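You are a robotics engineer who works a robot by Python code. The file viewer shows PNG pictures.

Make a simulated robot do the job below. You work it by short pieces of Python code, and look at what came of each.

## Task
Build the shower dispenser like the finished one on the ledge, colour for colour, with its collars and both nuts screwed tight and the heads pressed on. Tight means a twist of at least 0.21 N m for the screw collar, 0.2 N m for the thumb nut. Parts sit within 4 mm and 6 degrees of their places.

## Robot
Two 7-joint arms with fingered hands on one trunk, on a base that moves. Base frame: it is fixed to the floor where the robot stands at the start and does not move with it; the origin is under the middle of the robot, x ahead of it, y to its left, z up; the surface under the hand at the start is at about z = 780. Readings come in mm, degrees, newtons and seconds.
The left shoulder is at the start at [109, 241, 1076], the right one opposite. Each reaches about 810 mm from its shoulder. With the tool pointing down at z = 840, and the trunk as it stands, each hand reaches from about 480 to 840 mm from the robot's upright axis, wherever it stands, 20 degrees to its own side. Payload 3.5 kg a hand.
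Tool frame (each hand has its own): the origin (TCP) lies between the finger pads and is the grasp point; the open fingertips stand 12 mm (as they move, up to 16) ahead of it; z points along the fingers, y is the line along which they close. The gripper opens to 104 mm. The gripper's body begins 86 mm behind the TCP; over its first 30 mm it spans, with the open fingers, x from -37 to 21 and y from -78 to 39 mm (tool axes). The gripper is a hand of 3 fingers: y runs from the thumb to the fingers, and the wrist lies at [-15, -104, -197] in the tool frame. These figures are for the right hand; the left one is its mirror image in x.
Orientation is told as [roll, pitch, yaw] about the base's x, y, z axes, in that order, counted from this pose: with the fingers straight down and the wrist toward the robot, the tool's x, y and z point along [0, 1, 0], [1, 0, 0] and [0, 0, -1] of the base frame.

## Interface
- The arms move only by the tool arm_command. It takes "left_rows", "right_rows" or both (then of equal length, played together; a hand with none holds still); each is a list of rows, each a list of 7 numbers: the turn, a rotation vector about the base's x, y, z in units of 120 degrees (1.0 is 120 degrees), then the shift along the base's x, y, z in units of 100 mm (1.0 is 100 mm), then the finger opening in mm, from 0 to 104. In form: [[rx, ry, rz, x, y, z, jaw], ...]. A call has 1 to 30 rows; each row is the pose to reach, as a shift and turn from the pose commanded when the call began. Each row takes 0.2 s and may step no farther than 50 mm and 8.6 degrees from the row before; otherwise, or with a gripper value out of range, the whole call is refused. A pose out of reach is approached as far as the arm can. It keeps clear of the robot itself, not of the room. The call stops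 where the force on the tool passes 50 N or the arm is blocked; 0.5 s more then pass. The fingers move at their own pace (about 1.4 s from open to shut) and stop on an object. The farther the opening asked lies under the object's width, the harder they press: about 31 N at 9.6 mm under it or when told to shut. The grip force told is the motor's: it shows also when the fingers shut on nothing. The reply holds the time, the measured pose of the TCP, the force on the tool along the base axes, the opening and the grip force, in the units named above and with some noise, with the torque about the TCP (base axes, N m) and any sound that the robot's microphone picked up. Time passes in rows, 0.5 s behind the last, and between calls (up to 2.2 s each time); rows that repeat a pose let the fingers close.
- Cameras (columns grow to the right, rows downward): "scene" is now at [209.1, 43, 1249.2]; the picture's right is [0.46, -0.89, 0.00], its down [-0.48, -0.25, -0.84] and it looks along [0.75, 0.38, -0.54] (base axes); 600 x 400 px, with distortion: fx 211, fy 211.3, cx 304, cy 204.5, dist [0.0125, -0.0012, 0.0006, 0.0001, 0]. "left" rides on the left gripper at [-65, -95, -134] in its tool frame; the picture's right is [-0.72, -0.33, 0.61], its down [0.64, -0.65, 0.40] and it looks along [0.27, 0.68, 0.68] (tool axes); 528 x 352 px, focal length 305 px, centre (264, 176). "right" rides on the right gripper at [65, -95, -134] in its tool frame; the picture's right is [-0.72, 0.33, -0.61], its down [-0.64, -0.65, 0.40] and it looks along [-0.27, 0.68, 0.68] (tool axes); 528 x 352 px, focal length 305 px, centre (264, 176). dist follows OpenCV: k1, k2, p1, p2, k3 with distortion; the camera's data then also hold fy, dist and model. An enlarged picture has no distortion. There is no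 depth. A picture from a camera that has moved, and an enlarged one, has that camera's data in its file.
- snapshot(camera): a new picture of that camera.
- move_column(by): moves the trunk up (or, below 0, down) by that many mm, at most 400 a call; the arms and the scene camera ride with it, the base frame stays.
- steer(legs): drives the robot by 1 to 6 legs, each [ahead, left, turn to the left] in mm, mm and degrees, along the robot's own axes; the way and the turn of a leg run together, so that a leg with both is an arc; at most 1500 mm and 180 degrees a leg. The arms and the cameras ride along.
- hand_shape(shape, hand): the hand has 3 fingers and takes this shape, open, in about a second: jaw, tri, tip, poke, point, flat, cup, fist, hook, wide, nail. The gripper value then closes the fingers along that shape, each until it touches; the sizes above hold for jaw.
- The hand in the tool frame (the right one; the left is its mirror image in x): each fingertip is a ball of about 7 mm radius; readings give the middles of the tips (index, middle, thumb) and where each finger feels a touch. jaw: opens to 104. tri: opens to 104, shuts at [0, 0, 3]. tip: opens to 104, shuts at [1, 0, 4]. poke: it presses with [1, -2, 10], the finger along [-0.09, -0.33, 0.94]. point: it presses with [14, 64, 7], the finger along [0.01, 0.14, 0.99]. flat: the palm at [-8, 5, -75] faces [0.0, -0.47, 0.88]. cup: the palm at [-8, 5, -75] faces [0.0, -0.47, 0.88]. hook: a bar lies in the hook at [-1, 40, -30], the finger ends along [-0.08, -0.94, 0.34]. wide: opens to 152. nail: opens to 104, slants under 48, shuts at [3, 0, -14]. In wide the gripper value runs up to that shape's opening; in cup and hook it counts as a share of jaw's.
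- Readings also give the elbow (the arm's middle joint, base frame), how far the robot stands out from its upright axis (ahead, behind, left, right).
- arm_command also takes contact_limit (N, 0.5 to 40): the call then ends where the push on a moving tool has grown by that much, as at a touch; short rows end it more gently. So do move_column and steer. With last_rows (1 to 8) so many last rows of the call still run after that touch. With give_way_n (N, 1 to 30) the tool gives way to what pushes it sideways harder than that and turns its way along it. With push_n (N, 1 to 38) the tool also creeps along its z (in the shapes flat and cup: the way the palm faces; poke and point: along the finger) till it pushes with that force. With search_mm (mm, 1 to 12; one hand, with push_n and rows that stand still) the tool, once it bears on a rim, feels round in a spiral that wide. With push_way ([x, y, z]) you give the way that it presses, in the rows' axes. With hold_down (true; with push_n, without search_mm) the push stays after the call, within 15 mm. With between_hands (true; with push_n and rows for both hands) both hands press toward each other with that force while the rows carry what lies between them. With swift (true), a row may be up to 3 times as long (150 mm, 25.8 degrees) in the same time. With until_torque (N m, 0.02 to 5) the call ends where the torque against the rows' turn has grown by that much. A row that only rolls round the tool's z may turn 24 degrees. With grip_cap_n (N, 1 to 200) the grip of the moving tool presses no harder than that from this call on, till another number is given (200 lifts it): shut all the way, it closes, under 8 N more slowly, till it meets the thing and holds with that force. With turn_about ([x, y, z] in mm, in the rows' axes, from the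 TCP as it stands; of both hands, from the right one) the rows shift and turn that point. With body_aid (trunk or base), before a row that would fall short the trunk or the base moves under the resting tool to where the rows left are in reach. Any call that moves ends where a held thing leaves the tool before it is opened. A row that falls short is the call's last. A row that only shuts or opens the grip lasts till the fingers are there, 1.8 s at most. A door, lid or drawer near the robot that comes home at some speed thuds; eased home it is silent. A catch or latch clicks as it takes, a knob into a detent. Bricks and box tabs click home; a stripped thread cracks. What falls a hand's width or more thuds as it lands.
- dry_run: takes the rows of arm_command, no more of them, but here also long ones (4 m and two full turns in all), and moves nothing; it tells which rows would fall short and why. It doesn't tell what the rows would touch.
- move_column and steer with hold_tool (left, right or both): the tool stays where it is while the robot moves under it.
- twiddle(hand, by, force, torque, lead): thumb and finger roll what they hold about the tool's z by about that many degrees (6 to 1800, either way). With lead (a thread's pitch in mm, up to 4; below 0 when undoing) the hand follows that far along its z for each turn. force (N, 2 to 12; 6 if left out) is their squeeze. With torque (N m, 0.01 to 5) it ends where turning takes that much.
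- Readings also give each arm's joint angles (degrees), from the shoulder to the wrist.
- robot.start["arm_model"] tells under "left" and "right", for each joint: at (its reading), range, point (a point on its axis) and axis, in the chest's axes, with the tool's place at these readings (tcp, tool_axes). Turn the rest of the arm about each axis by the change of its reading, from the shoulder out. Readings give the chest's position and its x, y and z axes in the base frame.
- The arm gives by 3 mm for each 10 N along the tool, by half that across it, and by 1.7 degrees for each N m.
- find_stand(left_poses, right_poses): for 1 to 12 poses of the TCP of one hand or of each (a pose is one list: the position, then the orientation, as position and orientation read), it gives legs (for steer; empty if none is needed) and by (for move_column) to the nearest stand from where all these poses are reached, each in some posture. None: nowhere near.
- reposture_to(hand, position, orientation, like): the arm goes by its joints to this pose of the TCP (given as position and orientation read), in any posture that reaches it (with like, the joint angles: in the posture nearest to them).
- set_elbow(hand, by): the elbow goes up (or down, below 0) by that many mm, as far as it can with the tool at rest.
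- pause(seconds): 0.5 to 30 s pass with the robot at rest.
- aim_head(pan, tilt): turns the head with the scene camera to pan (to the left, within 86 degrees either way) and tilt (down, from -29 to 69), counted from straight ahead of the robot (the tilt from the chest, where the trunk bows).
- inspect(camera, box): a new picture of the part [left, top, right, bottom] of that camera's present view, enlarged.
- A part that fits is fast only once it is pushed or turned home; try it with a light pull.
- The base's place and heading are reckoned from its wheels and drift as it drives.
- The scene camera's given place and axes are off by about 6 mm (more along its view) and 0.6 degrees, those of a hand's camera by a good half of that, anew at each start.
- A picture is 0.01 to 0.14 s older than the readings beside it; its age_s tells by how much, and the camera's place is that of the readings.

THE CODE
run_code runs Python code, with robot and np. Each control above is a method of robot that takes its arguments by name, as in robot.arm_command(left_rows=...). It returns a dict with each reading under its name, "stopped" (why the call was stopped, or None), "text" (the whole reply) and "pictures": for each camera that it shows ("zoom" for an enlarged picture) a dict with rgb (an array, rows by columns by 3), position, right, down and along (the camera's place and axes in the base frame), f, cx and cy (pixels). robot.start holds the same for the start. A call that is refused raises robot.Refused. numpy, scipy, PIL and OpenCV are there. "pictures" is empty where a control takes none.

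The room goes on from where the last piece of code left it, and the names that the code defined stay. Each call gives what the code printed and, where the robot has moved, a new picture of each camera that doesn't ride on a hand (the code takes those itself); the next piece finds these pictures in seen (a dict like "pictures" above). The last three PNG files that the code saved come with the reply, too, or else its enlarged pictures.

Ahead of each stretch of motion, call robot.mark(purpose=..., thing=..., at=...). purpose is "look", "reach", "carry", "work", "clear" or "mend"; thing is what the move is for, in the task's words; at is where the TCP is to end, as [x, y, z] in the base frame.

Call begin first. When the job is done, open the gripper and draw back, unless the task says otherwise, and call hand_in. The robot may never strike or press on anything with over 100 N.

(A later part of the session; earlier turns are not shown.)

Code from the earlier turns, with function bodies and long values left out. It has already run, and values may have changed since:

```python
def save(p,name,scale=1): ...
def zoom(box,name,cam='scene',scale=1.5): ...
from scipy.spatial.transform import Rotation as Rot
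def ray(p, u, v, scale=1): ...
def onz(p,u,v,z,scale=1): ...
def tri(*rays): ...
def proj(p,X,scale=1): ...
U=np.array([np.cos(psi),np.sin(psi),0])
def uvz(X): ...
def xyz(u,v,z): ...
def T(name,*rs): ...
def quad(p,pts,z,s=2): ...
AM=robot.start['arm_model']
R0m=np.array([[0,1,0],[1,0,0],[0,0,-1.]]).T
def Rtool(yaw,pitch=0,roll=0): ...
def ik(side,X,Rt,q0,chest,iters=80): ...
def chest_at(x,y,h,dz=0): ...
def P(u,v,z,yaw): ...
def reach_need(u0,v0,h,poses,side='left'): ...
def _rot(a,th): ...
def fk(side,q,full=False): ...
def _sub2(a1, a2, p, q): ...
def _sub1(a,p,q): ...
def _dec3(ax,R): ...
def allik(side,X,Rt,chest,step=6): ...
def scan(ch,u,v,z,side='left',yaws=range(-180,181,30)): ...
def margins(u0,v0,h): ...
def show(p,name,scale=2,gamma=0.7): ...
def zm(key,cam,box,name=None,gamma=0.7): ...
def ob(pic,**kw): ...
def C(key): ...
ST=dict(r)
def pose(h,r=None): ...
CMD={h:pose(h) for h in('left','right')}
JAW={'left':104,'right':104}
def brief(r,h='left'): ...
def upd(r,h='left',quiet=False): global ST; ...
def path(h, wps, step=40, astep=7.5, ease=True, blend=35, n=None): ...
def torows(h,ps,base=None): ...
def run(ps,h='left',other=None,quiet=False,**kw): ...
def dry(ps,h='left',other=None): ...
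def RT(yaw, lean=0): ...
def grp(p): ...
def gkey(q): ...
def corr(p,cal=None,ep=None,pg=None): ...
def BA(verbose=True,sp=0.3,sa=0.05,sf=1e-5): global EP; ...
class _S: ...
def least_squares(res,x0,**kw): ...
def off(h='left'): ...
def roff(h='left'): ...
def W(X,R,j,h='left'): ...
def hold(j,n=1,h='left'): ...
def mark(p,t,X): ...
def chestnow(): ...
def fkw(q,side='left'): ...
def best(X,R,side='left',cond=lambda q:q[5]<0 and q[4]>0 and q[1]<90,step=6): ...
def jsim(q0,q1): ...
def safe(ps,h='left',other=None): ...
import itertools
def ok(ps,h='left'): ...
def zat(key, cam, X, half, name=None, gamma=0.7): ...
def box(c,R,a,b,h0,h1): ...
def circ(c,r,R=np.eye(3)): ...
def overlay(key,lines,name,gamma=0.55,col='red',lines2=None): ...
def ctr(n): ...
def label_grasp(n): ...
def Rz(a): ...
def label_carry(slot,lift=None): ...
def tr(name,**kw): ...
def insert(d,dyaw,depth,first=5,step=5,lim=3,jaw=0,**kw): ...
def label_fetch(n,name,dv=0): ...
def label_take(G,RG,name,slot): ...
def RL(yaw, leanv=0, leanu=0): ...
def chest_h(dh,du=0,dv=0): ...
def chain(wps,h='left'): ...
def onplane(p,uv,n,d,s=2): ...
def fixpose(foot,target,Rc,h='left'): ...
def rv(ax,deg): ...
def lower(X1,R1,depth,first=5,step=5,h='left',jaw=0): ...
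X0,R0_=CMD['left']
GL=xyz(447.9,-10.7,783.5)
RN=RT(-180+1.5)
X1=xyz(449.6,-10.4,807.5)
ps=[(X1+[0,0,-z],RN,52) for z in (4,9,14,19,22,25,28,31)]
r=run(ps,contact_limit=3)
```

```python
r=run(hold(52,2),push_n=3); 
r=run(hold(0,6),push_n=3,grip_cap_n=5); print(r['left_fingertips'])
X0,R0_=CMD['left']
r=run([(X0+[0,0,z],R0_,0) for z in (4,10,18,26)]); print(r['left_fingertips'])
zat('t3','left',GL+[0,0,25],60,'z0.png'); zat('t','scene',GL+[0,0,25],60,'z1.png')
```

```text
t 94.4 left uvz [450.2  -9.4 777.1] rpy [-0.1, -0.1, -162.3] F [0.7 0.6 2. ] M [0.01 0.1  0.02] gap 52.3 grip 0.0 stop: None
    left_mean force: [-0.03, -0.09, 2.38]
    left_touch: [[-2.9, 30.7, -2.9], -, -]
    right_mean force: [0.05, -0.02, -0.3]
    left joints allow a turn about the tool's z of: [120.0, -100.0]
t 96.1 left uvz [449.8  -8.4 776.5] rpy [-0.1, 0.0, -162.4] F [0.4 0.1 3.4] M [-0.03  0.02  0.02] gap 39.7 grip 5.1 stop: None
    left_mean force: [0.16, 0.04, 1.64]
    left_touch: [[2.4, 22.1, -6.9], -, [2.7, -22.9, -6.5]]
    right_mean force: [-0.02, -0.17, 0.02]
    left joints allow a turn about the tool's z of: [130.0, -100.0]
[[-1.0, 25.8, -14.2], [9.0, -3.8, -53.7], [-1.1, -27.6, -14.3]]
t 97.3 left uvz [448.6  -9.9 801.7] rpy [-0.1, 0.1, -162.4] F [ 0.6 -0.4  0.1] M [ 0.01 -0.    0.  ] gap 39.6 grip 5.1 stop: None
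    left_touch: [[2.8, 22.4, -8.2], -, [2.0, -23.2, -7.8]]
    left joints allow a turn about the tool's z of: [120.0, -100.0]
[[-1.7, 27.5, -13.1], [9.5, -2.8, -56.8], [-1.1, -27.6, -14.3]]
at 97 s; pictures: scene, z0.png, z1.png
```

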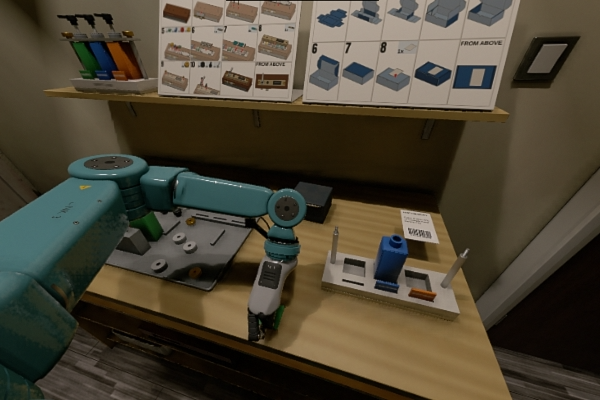

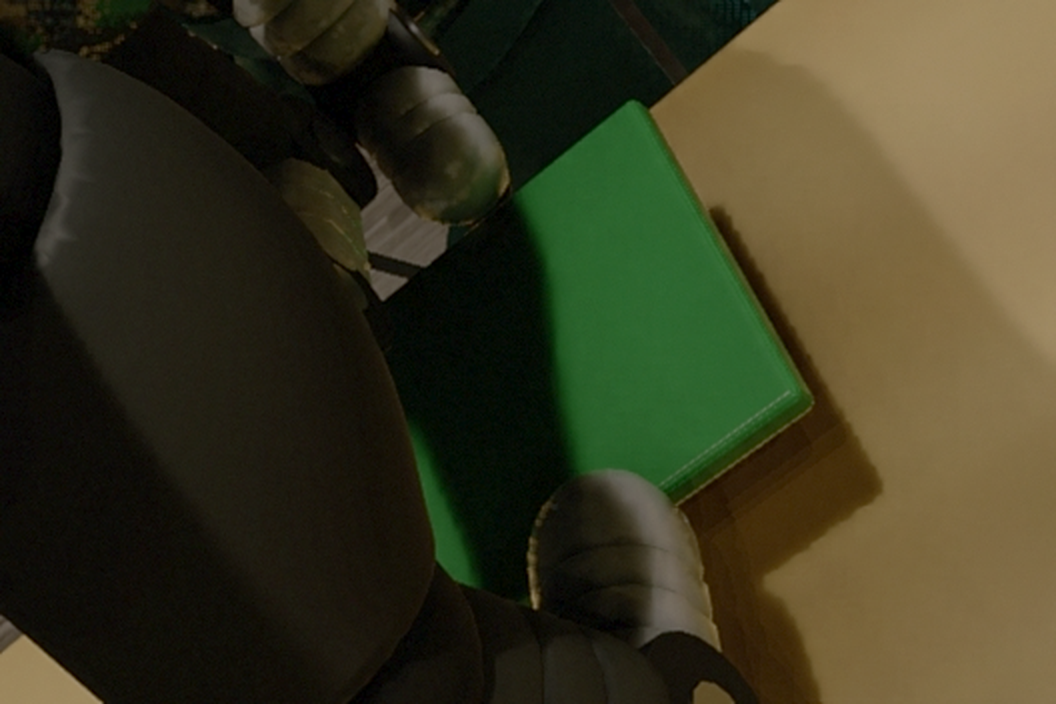

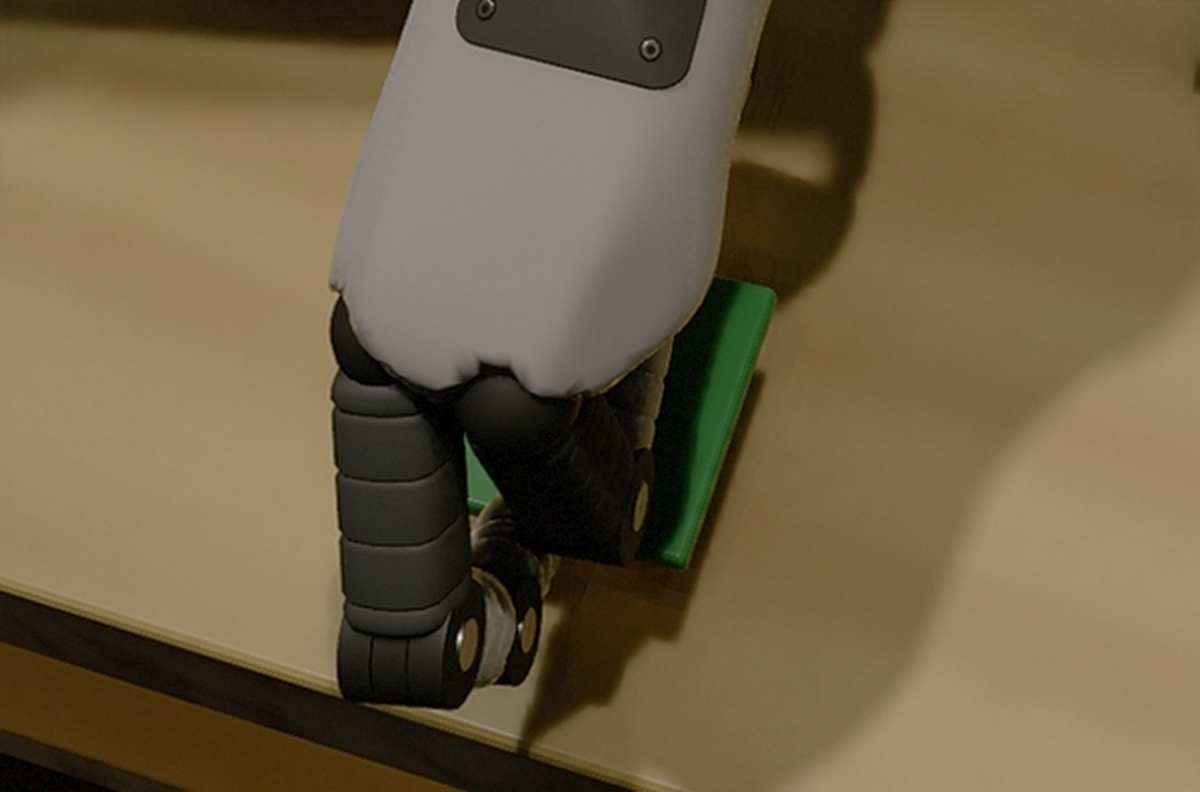

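```python
TH=75
RA=rv(U,-TH)@RT(-180); RB=RA@Rot.from_euler('z',180,degrees=True).as_matrix(); RR=rv(U,90-TH)@RT(90)
for H in [xyz(510,-50,935),xyz(540,-30,935),xyz(490,-80,935)]:
    print(uvz(H))
    for n,R,side,X in(('A',RA,'left',H),('B',RB,'left',H),('R',RR,'right',H-RR[:,2]*18),('Rup',RR,'right',H-RR[:,2]*80)):
        b=best(X,R,side,cond=lambda q:q[1]<90 and q[5]<0)
        print('  ',n,None if b is None else (b[0].round(),b[1].min().round(),uvz(b[2]).round()))
b=best(xyz(558,-160,834),RT(0),'right');print(b[0].round(),b[1].min(),uvz(b[2]))
H=xyz(510,-50,935)
chain([(xyz(490,-20,850),RT(-180)),(H,RA)])
for s in (1,-1): chain([(xyz(490,-20,850),RT(-180)),(H,RA),(H,RA@Rz(90*s)),(H,RA@Rz(179*s))])
chain([(xyz(500,-400,1040),rv(U,30)@RT(70)),(H-RR[:,2]*80,RR),(H-RR[:,2]*18,RR),(xyz(510,-100,960),RT(70)),(xyz(540,-160,920),RT(0)),(xyz(558,-160,834),RT(0))],'right')
print(proj(C('r6') if False else corr(zm('_','right',None)),H))
```

```text
[510. -50. 935.]
   A (array([  43.,   52.,  -17.,  103.,  139.,  -96., -150.]), np.float64(19.0), array([388., 274., 912.]))
   B None
   R (array([111.,   4., -89.,  85., 121., -45., -32.]), np.float64(27.0), array([ 393., -453., 1103.]))
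   Rup (array([120.,   6., -89.,  84., 132., -48., -35.]), np.float64(29.0), array([ 382., -462., 1149.]))
[540. -30. 935.]
   A (array([  50.,   54.,  -23.,   94.,  141., -100., -155.]), np.float64(15.0), array([401., 276., 930.]))
   B (array([-10.,  48.,  22., 140.,  78., -36.,  62.]), np.float64(4.0), array([218., 315., 880.]))
   R (array([111.,  -3., -88.,  73., 124., -49., -39.]), np.float64(20.0), array([ 399., -418., 1098.]))
   Rup (array([119.,  -1., -89.,  72., 134., -52., -40.]), np.float64(22.0), array([ 390., -426., 1143.]))
[490. -80. 935.]
   A (array([  42.,   48.,  -16.,  109.,  135.,  -91., -145.]), np.float64(24.0), array([386., 262., 896.]))
   B None
   R (array([112.,  10., -89.,  95., 120., -44., -30.]), np.float64(33.0), array([ 383., -488., 1104.]))
   Rup (array([116.,  12., -84.,  93., 124., -51., -29.]), np.float64(35.0), array([ 375., -496., 1131.]))
[ 98.   3. -91. 101.  46. -86.  85.] 25.681546685512586 [ 393.87 -448.5  1032.63]
every row is in reach
left hand would fall short: row 3, 4 (row 3: joint 6, 7 at its end (1 is at the shoulder); short by 2.0 mm and 32.0 degrees; the last pose is in reach with the trunk moved by 50.0 mm; with body_aid the robot looks for a place from which the rows are in reach)
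left hand would fall short: row 4 (row 4: joint 4 at its end (1 is at the shoulder); short by 1.0 mm and 7.0 degrees; the last pose is in reach with the trunk moved by 50.0 mm; with body_aid the robot looks for a place from which the rows are in reach)
right hand would fall short: row 2, 3, 4, 5, 6 (row 2: the arm would meet the other arm; short by 30.0 mm and 2.0 degrees; another posture of the arm reaches the last pose; with body_aid the robot looks for a place from which the rows are in reach)
[[45.51 72.52]]
at 97 s; pictures: scene
```

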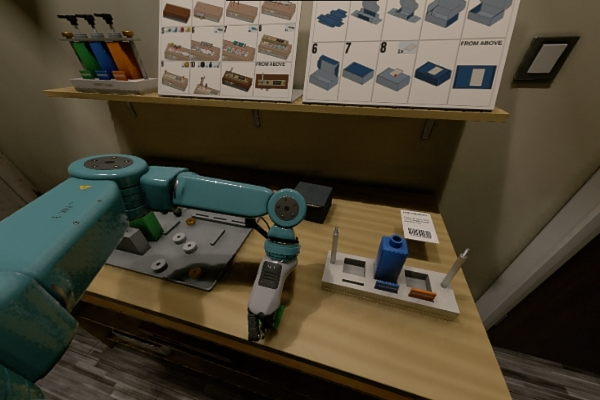

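```python
H=xyz(515,-45,935)
ps=safe(path('left',[(xyz(490,-15,850),rv(U,-12)@RT(-180),0),(H,RA,0)],step=35,astep=7.5,blend=25)); print(len(ps))
mark('mend','green label (fallen): pass it to the right hand',H)
r=run(ps); print(r['left_joint angles'],r['left_fingertips'])
zat('t3','left',H,60,'z0.png',0.55); zat('t','scene',H,70,'z1.png',0.55); zat('t2','right',H,55,'z2.png',0.55)
```

```text
13
t 100.2 left uvz [515.8 -47.7 933.2] rpy [75.4, -0.1, -163.8] F [-0.7 -0.2 -0.2] M [-0.03 -0.    0.01] gap 39.6 grip 4.6 stop: None
    left_touch: [[3.5, 22.1, -6.9], -, [2.3, -22.8, -7.7]]
    left joints allow a turn about the tool's z of: [50.0, -170.0]
[75.8, 69.7, -66.6, 101.3, 158.2, -83.6, -172.0] [[-1.7, 27.5, -13.1], [9.5, -2.8, -56.8], [-1.1, -27.6, -14.3]]
at 100 s; pictures: scene, z0.png, z1.png, z2.png
```

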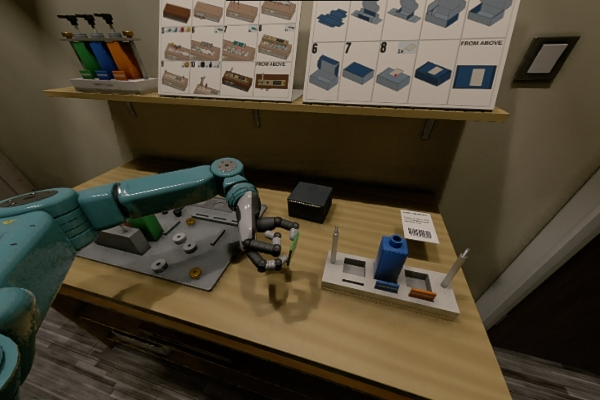

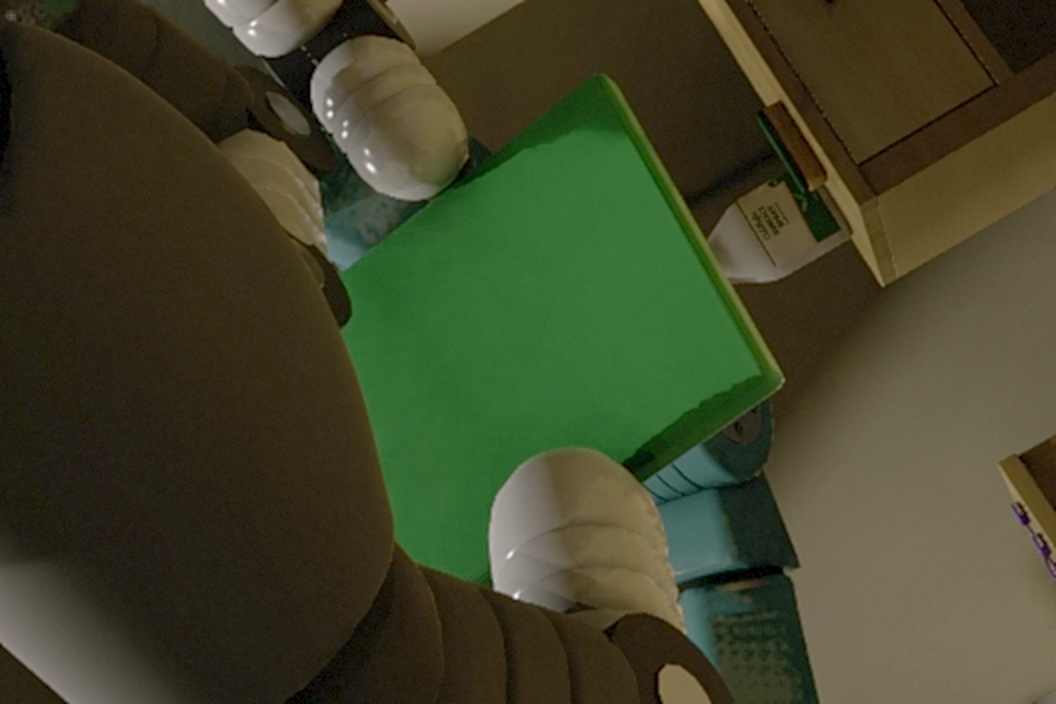

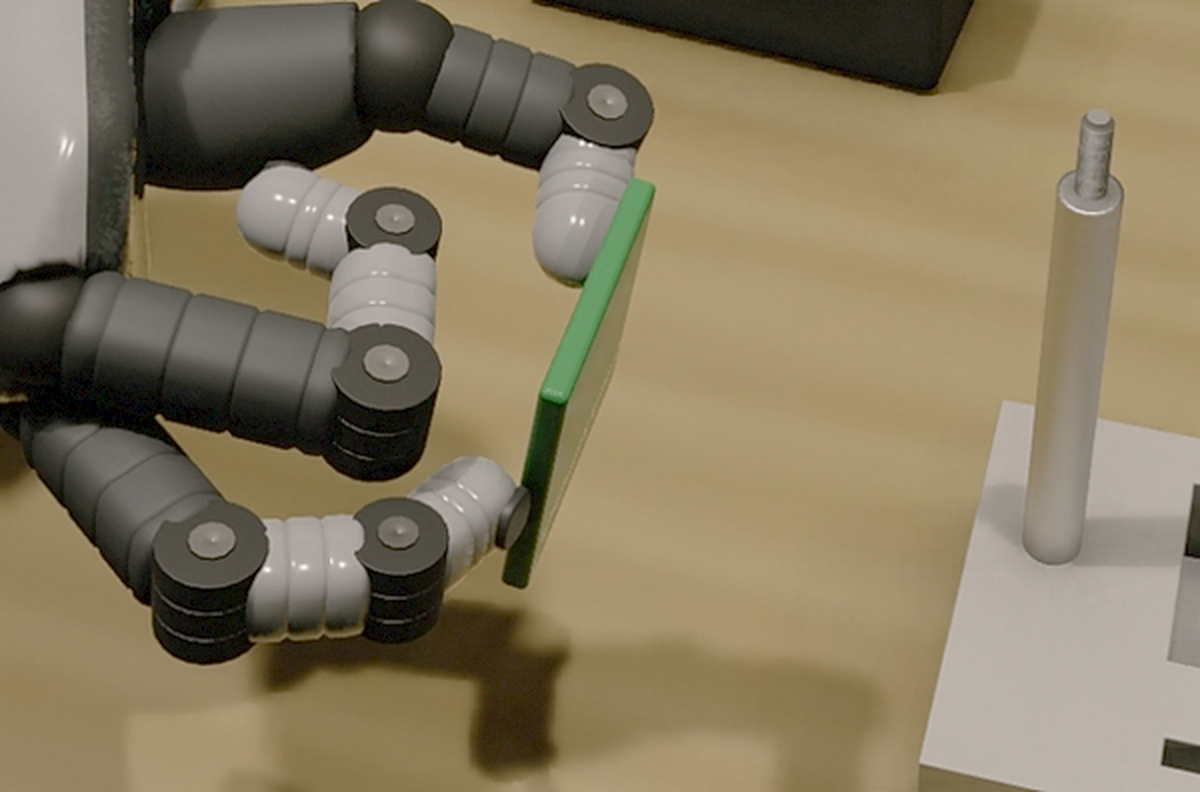

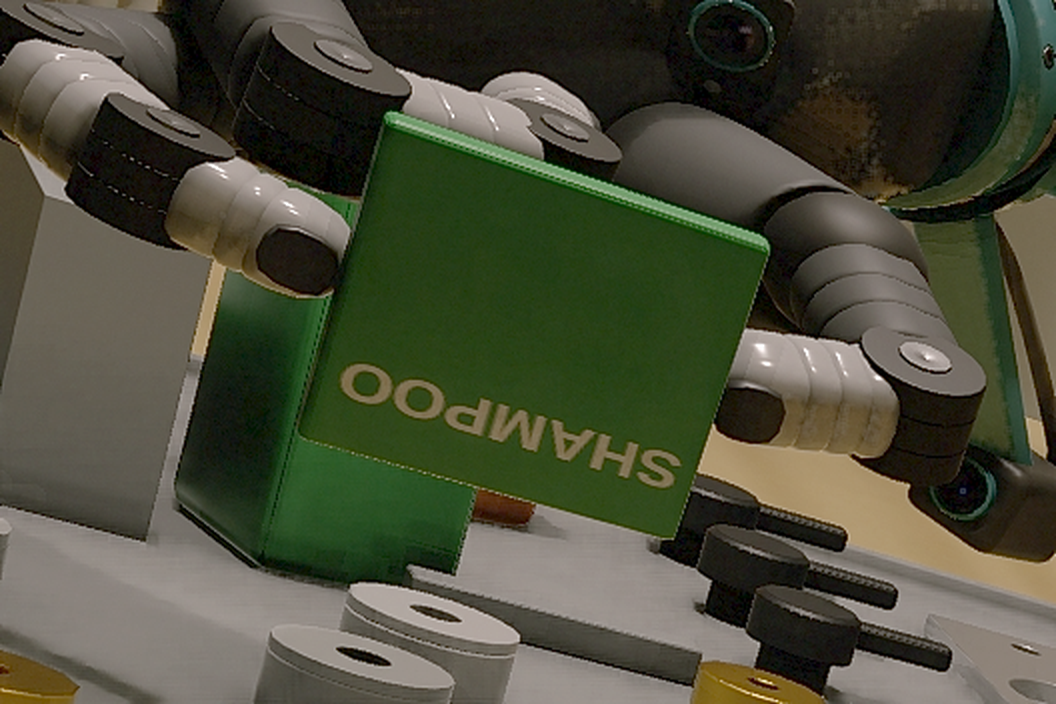

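```python
a=tr('upper front',t2=(386,122),t=(565,403)); b=tr('upper back',t2=(769,252),t=(654,188)); c=tr('lower front',t2=(298,436),t=(525,588),t3=(607,75)); d=tr('lower back',t2=(674,540),t3=(785,381))
X,R=pose('left')
for p in(a,b,c,d): print(R.T@(p-X))
top=(c+d-a-b); top/=np.linalg.norm(top); wid=(b+d-a-c); wid-=top*(wid@top); wid/=np.linalg.norm(wid); nrm=np.cross(top,wid); nrm*=np.sign(nrm@R[:,2])
LC=R.T@((a+b+c+d)/4-nrm*2-X); LT=R.T@top; LN=R.T@nrm; print(LC,LT,LN)
def right_grasp(X,R,lean=0):
    t=R@LT; n=R@LN; z=-t; y=-n; Rr=np.c_[np.cross(y,z),y,z]; Rr=Rot.from_rotvec(y*np.radians(lean)).as_matrix()@Rr
    return X+R@LC+t*(23.5-9)-Rr@np.array([-1.5,-0.5,3.5]),Rr
res=[]
for (u,v,z),yaw,th,sp in itertools.product([(540,-40,935),(500,-80,960),(570,-30,960)],(0,-25),(55,75,95),(-180,-150,-120)):
    RLh=Rz(yaw)@rv(U,-th)@RT(-180)@Rz(sp); Xl=xyz(u,v,z)
    bl=best(Xl,RLh,'left',cond=lambda q:q[1]<100 and q[5]<0 and q[4]>0,step=15)
    Xr,Rr=right_grasp(Xl,RLh); br=best(Xr,Rr,'right',cond=lambda q:q[1]<90 and q[5]<0 and q[4]>0,step=15)
    if bl and br: res.append((min(bl[1].min(),br[1].min()),(u,v,z),yaw,th,sp,bl[0].round(),br[0].round(),uvz(bl[2]).round()))
for x in sorted(res,key=lambda x:-x[0])[:14]: print(round(x[0]),*x[1:])
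```

```text
upper front [493.21 -47.97 959.21] [0.3, 0.3]
upper back [537.81 -47.47 958.96] [0.5, 0.5]
lower front [493.64 -37.75 912.3 ] [1.0, 1.3, 1.8]
lower back [540.29 -32.23 911.66] [0.7, 0.7]
[25.21 22.68 -6.24]
[ 24.9  -21.92  -6.76]
[-22.76  22.18  -4.31]
[-24.71 -24.45  -9.59]
[ 0.67 -0.25 -8.72] [-1.   -0.03 -0.01] [-0.01 -0.06  1.  ]
24 (570, -30, 960) -25 55 -180 [ 30.  62.   2. 120. 102. -62.  38.] [108.   8. -90.  98.  55. -23.  41.] [346. 319. 937.]
24 (540, -40, 935) -25 55 -150 [ 20.  54.   5. 117. 118. -59.  -6.] [ 98.   1. -92. 117.   6. -66.  59.] [321. 305. 896.]
24 (540, -40, 935) -25 75 -180 [ 11.  51.  10. 120. 113. -55.  29.] [112.   1. -88.  94.  76. -44.  26.] [293. 304. 881.]
23 (540, -40, 935) 0 75 -120 [ 15.   6.  30. 118. 108. -77. -30.] [ 84.   0. -86. 118.   2. -63.  12.] [256. 116. 770.]
22 (570, -30, 960) -25 55 -150 [ 30.  56.   0. 110. 121. -62.  -5.] [ 99.  -1. -87. 110.  12. -61.  54.] [349. 303. 912.]
22 (570, -30, 960) 0 75 -120 [ 22.  10.  30. 114. 108. -76. -27.] [ 98.  -1. -90. 112.   7. -58.  22.] [294. 128. 779.]
20 (500, -80, 960) -25 75 -150 [ 11.  50.   2. 124. 132. -44. -11.] [119.   1. -89. 121.  41. -71.  52.] [292. 299. 874.]
20 (570, -30, 960) -25 75 -180 [ 20.  54.   7. 114. 116. -57.  30.] [113.  -3. -85.  83.  84. -45.  16.] [322. 304. 896.]
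17 (540, -40, 935) -25 55 -180 [ 19.  60.   7. 127.  98. -59.  39.] [107.  11. -94. 107.  39. -24.  56.] [321. 322. 922.]
17 (570, -30, 960) 0 75 -150 [  0.  47.  15. 127. 115. -29.   1.] [112.   1. -88.  97.  63. -37.   6.] [250. 303. 868.]
17 (500, -80, 960) -25 95 -180 [  4.  48.   4. 127. 126. -40.  25.] [129.  -3. -93.  89. 103. -57.  18.] [264. 297. 864.]
17 (500, -80, 960) 0 95 -120 [  4.   1.  18. 122. 125. -61. -44.] [104.  -1. -88. 127.  25. -78.   8.] [192.  99. 767.]
16 (540, -40, 935) 0 95 -120 [  8.  10.  19. 109. 135. -63. -51.] [100.  -7. -90. 113.  21. -71.   5.] [225. 141. 772.]
16 (540, -40, 935) -25 75 -150 [ 21.  23.  20. 110. 111. -79.  -1.] [115.  -7. -92. 107.  38. -66.  49.] [302. 185. 797.]
at 100 s; pictures: none, as the robot has not moved
```

```python
def simik(ps,side='left',q=None,show_every=3):
    q=np.array(ST[side+'_joint angles'],float) if q is None else q.copy(); cp,cR=chestnow(); rng=np.array(AM[side]['range']); out=[]
    for i,(X,R,j) in enumerate(ps):
        Xc=cR.T@(X-cp);Rc=cR.T@R
        for it in range(12):
            x,r_,pts,axs=fk(side,q,True); e=np.r_[(Xc-x)/200,Rot.from_matrix(Rc@r_.T).as_rotvec()]
            J=np.vstack([np.cross(axs,x-pts).T/200,axs.T]); free=np.ones(7,bool)
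            for k in range(3):
                dq=np.zeros(7); Jf=J[:,free]; dq[free]=Jf.T@np.linalg.solve(Jf@Jf.T+1e-3*np.eye(6),e)*0.5
                qn=q+np.degrees(dq); bad=((qn<rng[:,0])|(qn>rng[:,1]))&free
                if not bad.any(): break
                free&=~bad
            q=np.clip(qn,rng[:,0],rng[:,1])
        pw=cp+pts@cR.T
        if i%show_every==0 or i==len(ps)-1: print(i,q.round(),'elbow',uvz(pw[3]).round(),'wrist',uvz(pw[5]).round(),'err %.0f'%(np.linalg.norm(e)*200))
    return q
HB=xyz(555,-35,950)
def RH(yaw,th,sp): return Rz(yaw)@rv(U,-th)@RT(-180)@Rz(sp)
ps=path('left',[(xyz(535,-40,965),RH(-8,68,-60),0),(xyz(550,-38,968),RH(-16,65,-120),0),(HB,RH(-22,65,-180),0)],step=45,astep=8.0,blend=40)
dry(ps); simik(ps)
```

```text
24 rows: every row is in reach
left fingertips at the last pose, as now bent (base frame): [[571.0, 130.0, 955.0], [545.0, 176.0, 964.0], [516.0, 137.0, 955.0]]
0 [  76.   70.  -67.  101.  159.  -84. -169.] elbow [ 401.  314. 1015.] wrist [622. 142. 999.] err 0
3 [  65.   66.  -54.   97.  164.  -86. -149.] elbow [401. 306. 989.] wrist [633. 149. 983.] err 0
6 [  50.   61.  -35.   95.  164.  -83. -122.] elbow [390. 297. 950.] wrist [633. 159. 967.] err 0
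9 [  40.   59.  -24.   98.  164.  -75. -100.] elbow [371. 301. 931.] wrist [617. 170. 956.] err 0
12 [ 32.  62. -18. 103. 164. -62. -80.] elbow [350. 315. 933.] wrist [593. 179. 954.] err 0
15 [ 24.  68. -14. 110. 164. -49. -61.] elbow [332. 335. 956.] wrist [569. 185. 964.] err 0
18 [ 18.  79. -12. 117. 164. -35. -40.] elbow [ 321.  355. 1004.] wrist [543. 186. 984.] err 0
21 [ 24.  88. -20. 122. 154. -26.  -8.] elbow [ 322.  362. 1053.] wrist [ 529.  179. 1010.] err 0
23 [ 27.  89. -22. 123. 143. -27.  10.] elbow [ 322.  362. 1056.] wrist [ 527.  176. 1020.] err 0
at 100 s; pictures: scene
```

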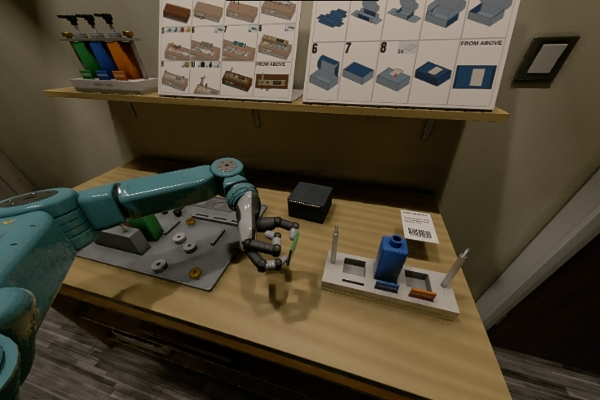

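```python
r=run(ps); print(r['left_joint angles'],r['left_fingertips'])
X,R=pose('left'); cs=[X+R@(LC+LT*23.5*i+np.cross(LT,LN)*22*j+LN*2) for i,j in((1,1),(1,-1),(-1,-1),(-1,1),(1,1))]
for i,(k,cam,hw) in enumerate((('t3','left',60),('t','scene',70),('t2','right',55))):
    zat(k,cam,X,hw); overlay(k,[cs],f'z{i}.png')
Xr,Rr=right_grasp(X,R); print(uvz(Xr),Rot.from_matrix(Rr@R0m.T).as_euler('xyz',degrees=True))
JAW['right']=104
pr=path('right',[(xyz(510,-400,1040),Rot.from_rotvec(0.5*Rot.from_matrix(Rr@CMD['right'][1].T).as_rotvec()).as_matrix()@CMD['right'][1],60),(Xr-Rr[:,2]*95+[0,0,25],Rr,24),(Xr-Rr[:,2]*45,Rr,22),(Xr,Rr,22)],step=42)
dry(pr,'right'); simik(pr,'right')
```

```text
t 105.2 left uvz [554.4 -36.7 947.9] rpy [-64.6, 0.1, -5.7] F [-0.   1.3 -0.8] M [-0.   -0.01  0.  ] gap 39.6 grip 4.9 stop: None
    left_touch: [[2.8, 21.8, -7.3], -, [1.5, -22.6, -7.3]]
    left joints allow a turn about the tool's z of: [180.0, 0.0]
[18.4, 87.1, -11.9, 123.3, 138.5, -27.3, 13.1] [[-1.7, 27.5, -13.1], [9.5, -2.8, -56.8], [-1.1, -27.6, -14.3]]
[552.75 -34.76 967.57] [  0.02 -24.93  80.25]
17 rows: every row is in reach
right fingertips at the last pose, as now bent (base frame): [[543.0, 175.0, 989.0], [560.0, 174.0, 988.0], [531.0, 70.0, 940.0]]
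0 [ 72.  61. -38.  77. 134. -75. -46.] elbow [ 182. -671.  999.] wrist [ 442. -739. 1075.] err 0
3 [ 77.  60. -40.  99. 126. -63. -31.] elbow [ 189. -672. 1011.] wrist [ 438. -628. 1129.] err 0
6 [ 89.  49. -49. 111. 110. -57. -12.] elbow [ 249. -648. 1027.] wrist [ 444. -504. 1166.] err 0
9 [ 99.  31. -59. 111.  93. -54.   6.] elbow [ 327. -587. 1056.] wrist [ 457. -378. 1189.] err 0
12 [107.  11. -66. 100.  83. -53.  15.] elbow [ 383. -492. 1092.] wrist [ 470. -251. 1207.] err 0
15 [ 99.   5. -75.  96.  70. -45.  16.] elbow [ 392. -460. 1043.] wrist [ 486. -206. 1114.] err 0
16 [ 98.   4. -76.  95.  69. -44.  16.] elbow [ 393. -456. 1037.] wrist [ 488. -201. 1102.] err 0
at 105 s; pictures: scene, z0.png, z1.png, z2.png
```

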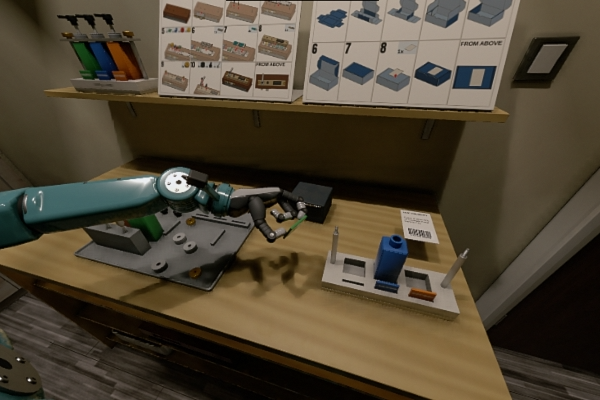

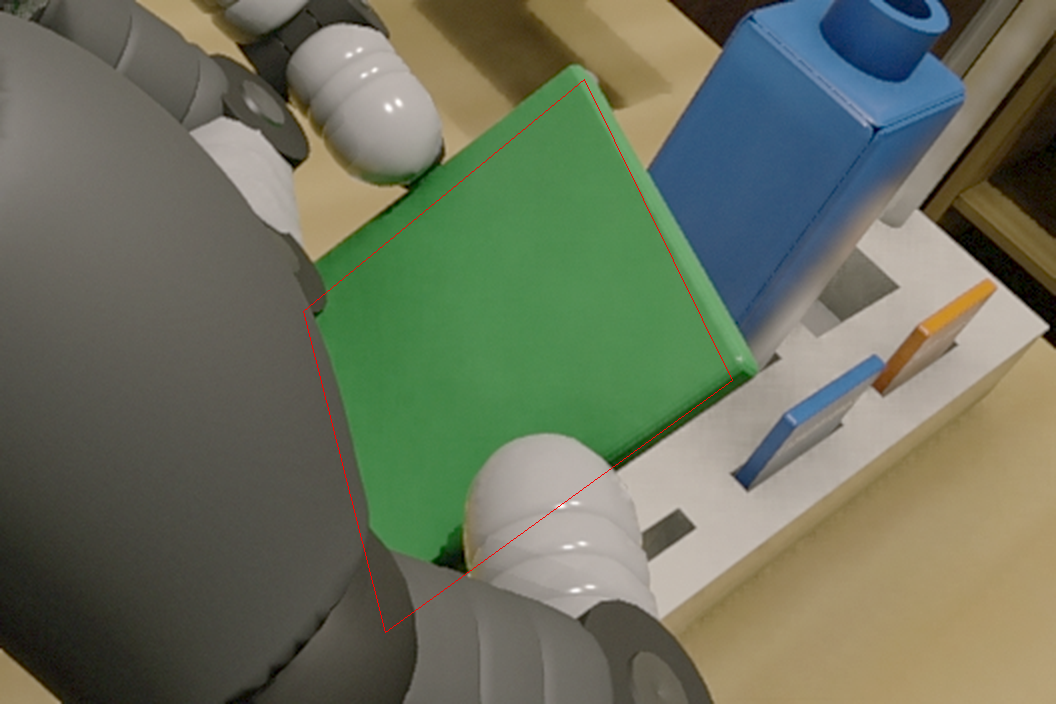

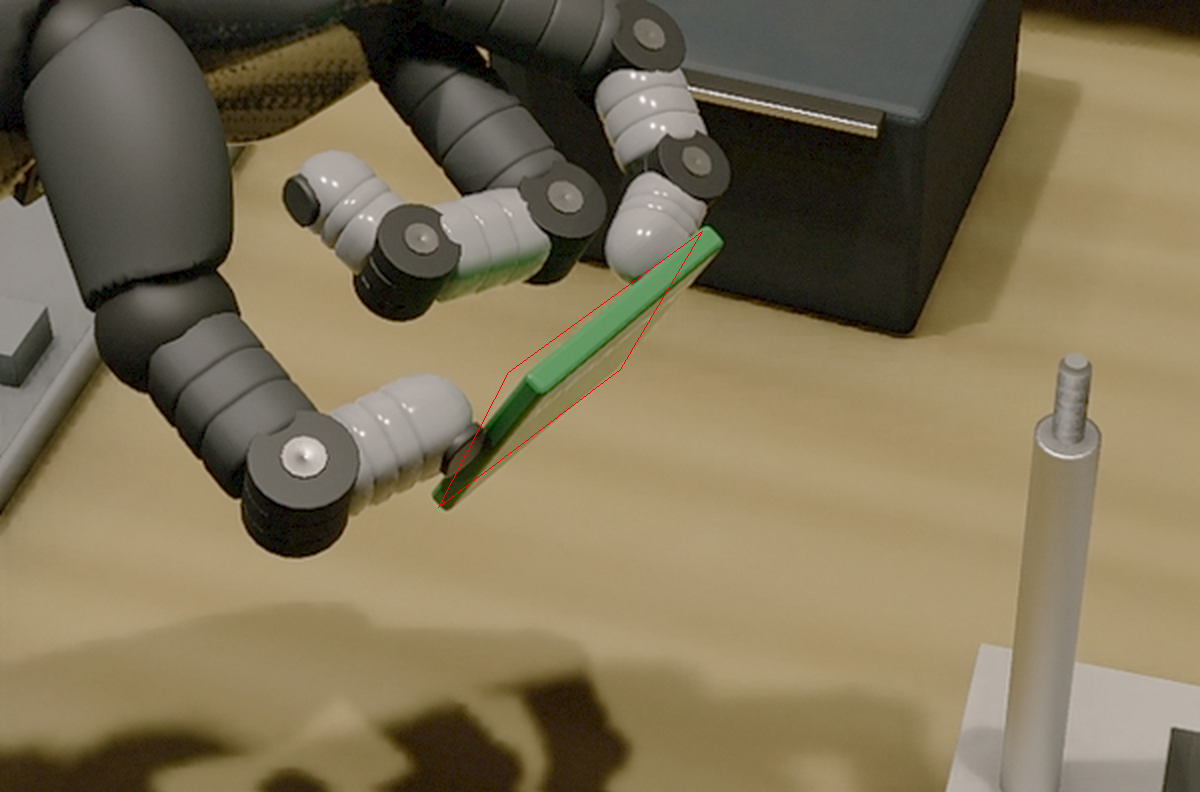

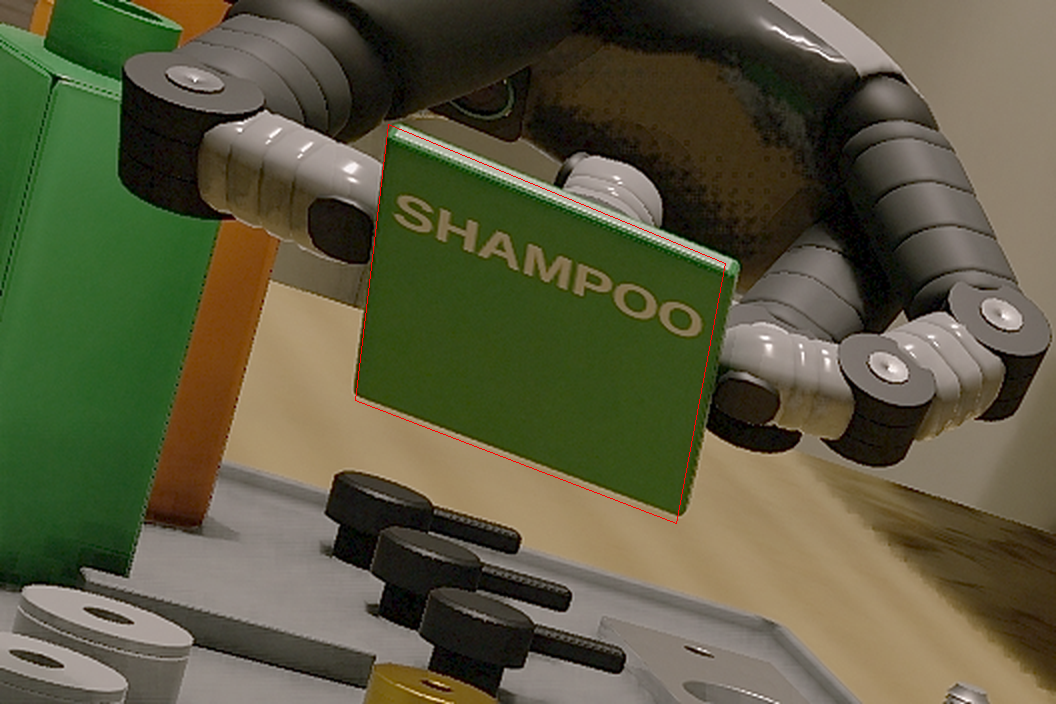

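```python
a=tr('top front',t2=(388,133),t=(542,394),t3=(755,374)); b=tr('top back',t2=(733,274),t=(722,248),t3=(597,76)); c=tr('bot front',t2=(355,394),t=(449,510))
X,R=pose('left')
wid=(b-a)/np.linalg.norm(b-a); top=a-c; top-=wid*(top@wid); top/=np.linalg.norm(top); nrm=np.cross(top,wid); nrm*=np.sign(nrm@R[:,2])
LC=R.T@((a+b)/2-top*23.5-nrm*2-X); LT=R.T@top; LN=R.T@nrm; print(LC,LT,LN)
Xr,Rr=right_grasp(X,R); print(uvz(Xr),Rot.from_matrix(Rr@R0m.T).as_euler('xyz',degrees=True))
pr=path('right',[(xyz(510,-400,1040),Rot.from_rotvec(0.5*Rot.from_matrix(Rr@CMD['right'][1].T).as_rotvec()).as_matrix()@CMD['right'][1],50),(Xr-Rr[:,2]*95+[0,0,10],Rr,22),(Xr-Rr[:,2]*28,Rr,22)],step=42)
safe(pr,'right')
mark('mend','green label (fallen): take it by its faces with the right hand',Xr)
r=run(pr,'right'); print(r['right_joint angles'],r['right_fingertips'],Rr.T@(pose('right')[0]-Xr)); brief(r,'left')
zat('t3','left',X,70,'z0.png',0.55); zat('t','scene',X,70,'z1.png',0.55); zat('t2','right',X,60,'z2.png',0.55)
```

```text
top front [531.57 -35.17 970.33] [0.8, 0.9, 0.7]
top back [571.92 -52.68 970.34] [0.6, 1.2, 0.7]
bot front [540.12 -14.5  930.17] [0.2, 0.2]
[-0.26  0.6  -6.17] [-1.   -0.01  0.06] [ 0.06 -0.02  1.  ]
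[552.31 -38.87 966.74] [ -0.01 -29.12  82.84]
t 108.8 right uvz [546.3 -52.6 988.6] rpy [0.0, -29.1, 82.7] F [ 0.6 -0.2  0.1] M [-0.03 -0.03 -0.02] gap 22.6 grip 0.1 stop: None
    left_touch: [[2.3, 21.4, -6.4], -, [1.9, -21.9, -6.7]]
    right joints allow a turn about the tool's z of: [140.0, -100.0]
[95.8, 8.1, -71.8, 99.1, 73.0, -42.6, 10.8] [[5.2, 17.8, 4.1], [-10.6, 17.6, 4.5], [-0.3, -18.8, 3.0]] [  0.04  -2.49 -26.41]
t 108.8 left uvz [554.3 -36.7 948.1] rpy [-64.5, 0.0, -5.7] F [ 1.6  0.5 -0.5] M [0.01 0.01 0.02] gap 39.6 grip 4.9 stop: None
    left_touch: [[2.3, 21.4, -6.4], -, [1.9, -21.9, -6.7]]
    right joints allow a turn about the tool's z of: [140.0, -100.0]
at 109 s; pictures: scene, z0.png, z1.png, z2.png
```

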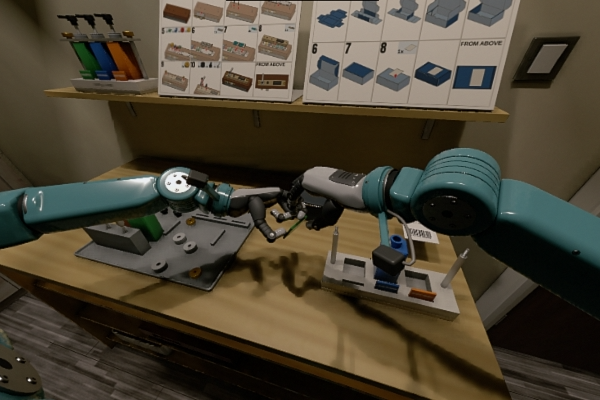

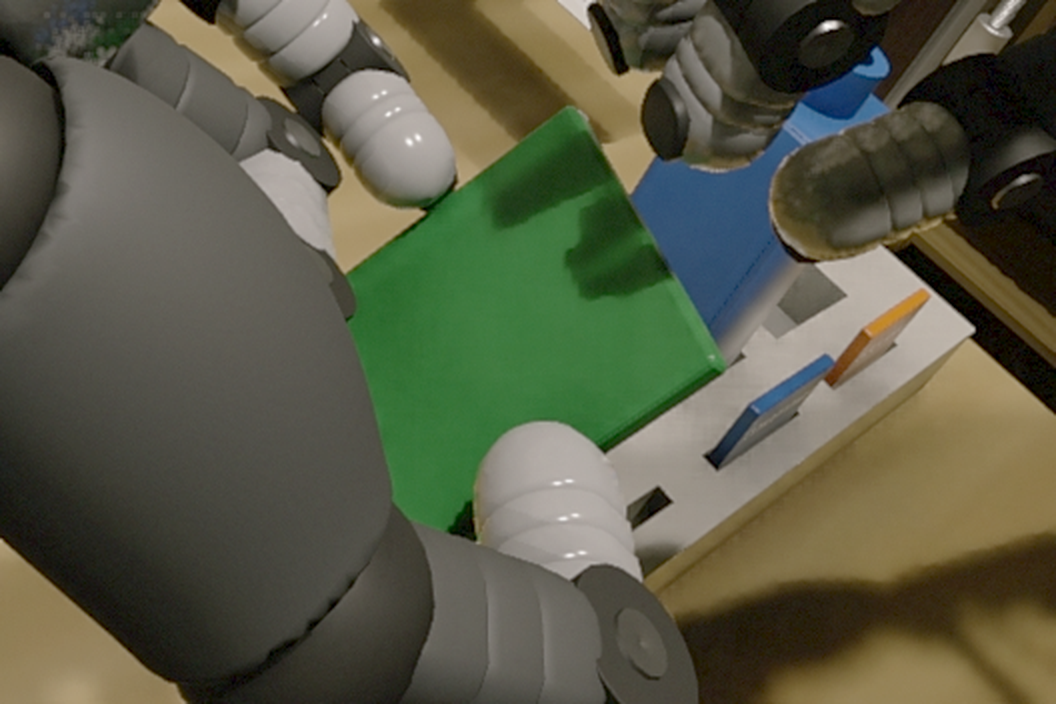

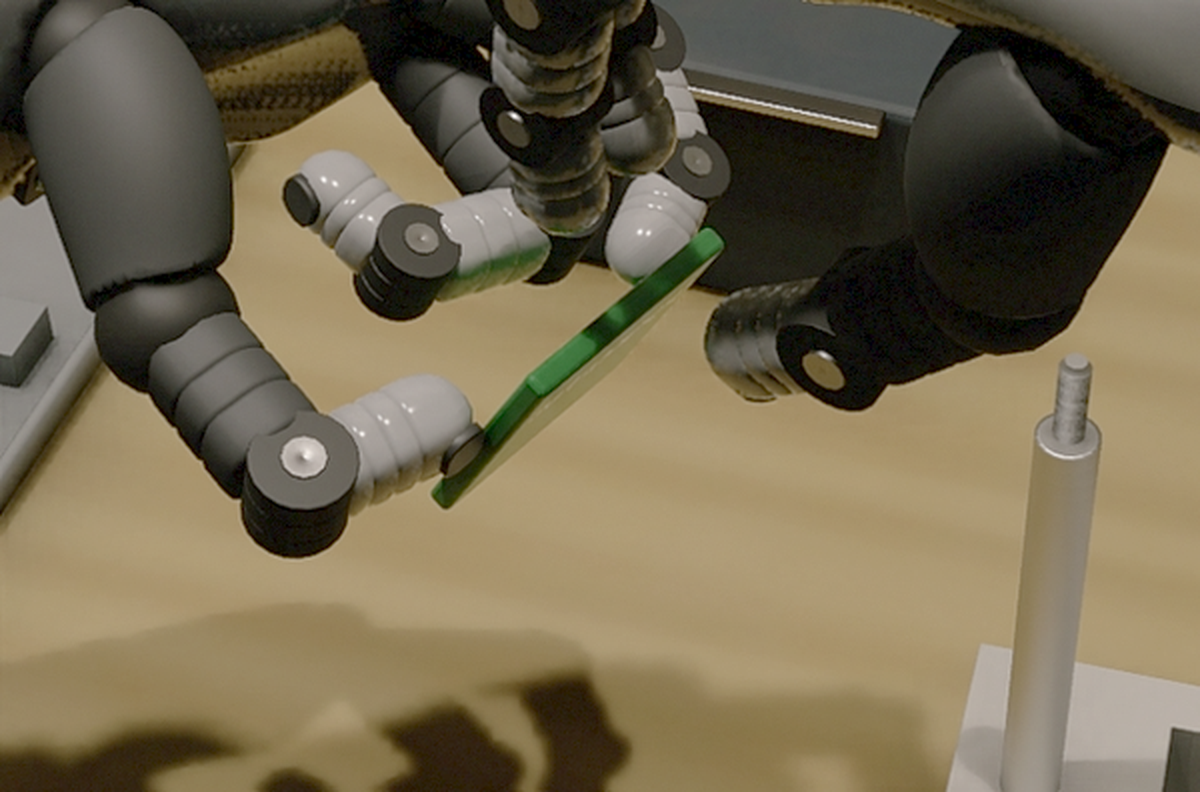

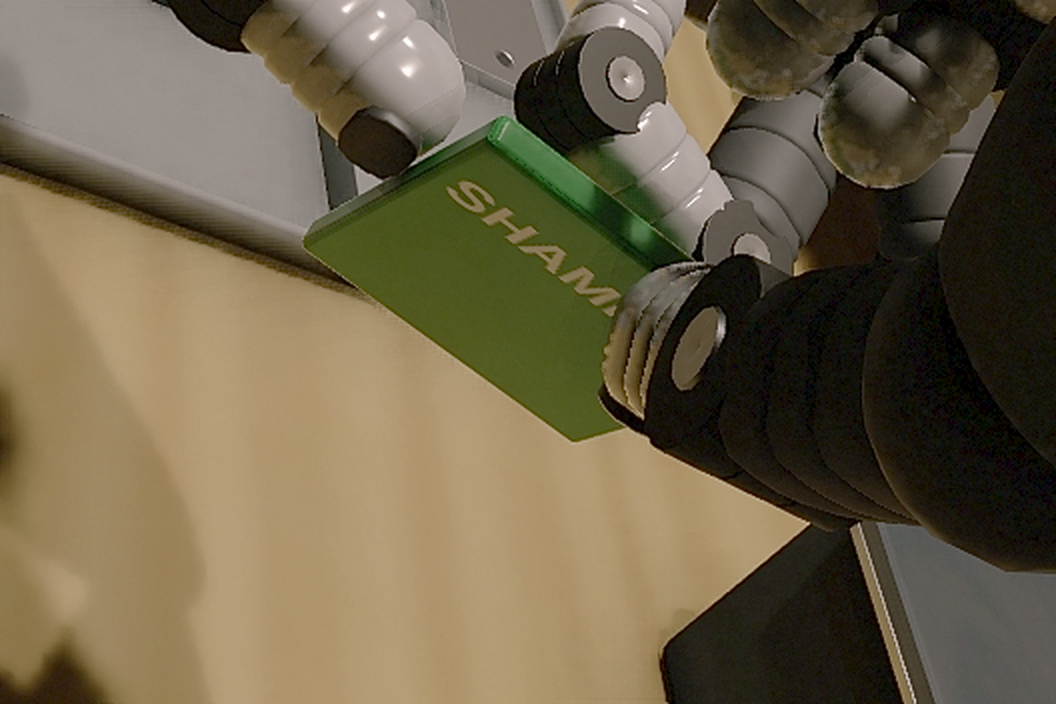

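```python
a2=tr('top front',t2=(490,141),t=(542,394),t3=(724,369)); c2=tr('bot front',t2=(305,247),t=(449,510))
print(Rr.T@(a2-a),Rr.T@(c2-c))
corr_=Rr.T@(a2-a); Xg=Xr+Rr@np.array([corr_[0],corr_[1],0])*0.7
pr=[(Xg-Rr[:,2]*s,Rr,20) for s in (22,14,7,2,0)]
safe(pr,'right')
r=run(pr,'right'); print(Rr.T@(pose('right')[0]-Xg))
zat('t','scene',X,70,'z1.png',0.55); zat('t2','right',X,60,'z2.png',0.55)
```

```text
top front [531.18 -34.92 970.12] [1.1, 0.8, 1.1]
bot front [537.18 -15.73 933.04] [0.1, 0.1]
[ 0.46 -0.04  0.22] [ 2.21 -0.62 -3.63]
t 110.2 right uvz [552.4 -39.4 965.9] rpy [-0.1, -29.1, 82.6] F [-0.4  0.3 -0.2] M [-0.03 -0.   -0.02] gap 19.9 grip 0.0 stop: None
    left_touch: [[2.8, 22.2, -6.5], -, [1.9, -23.2, -7.3]]
    right joints allow a turn about the tool's z of: [130.0, -90.0]
[-0.67 -0.79  0.51]
at 110 s; pictures: scene, z1.png, z2.png
```

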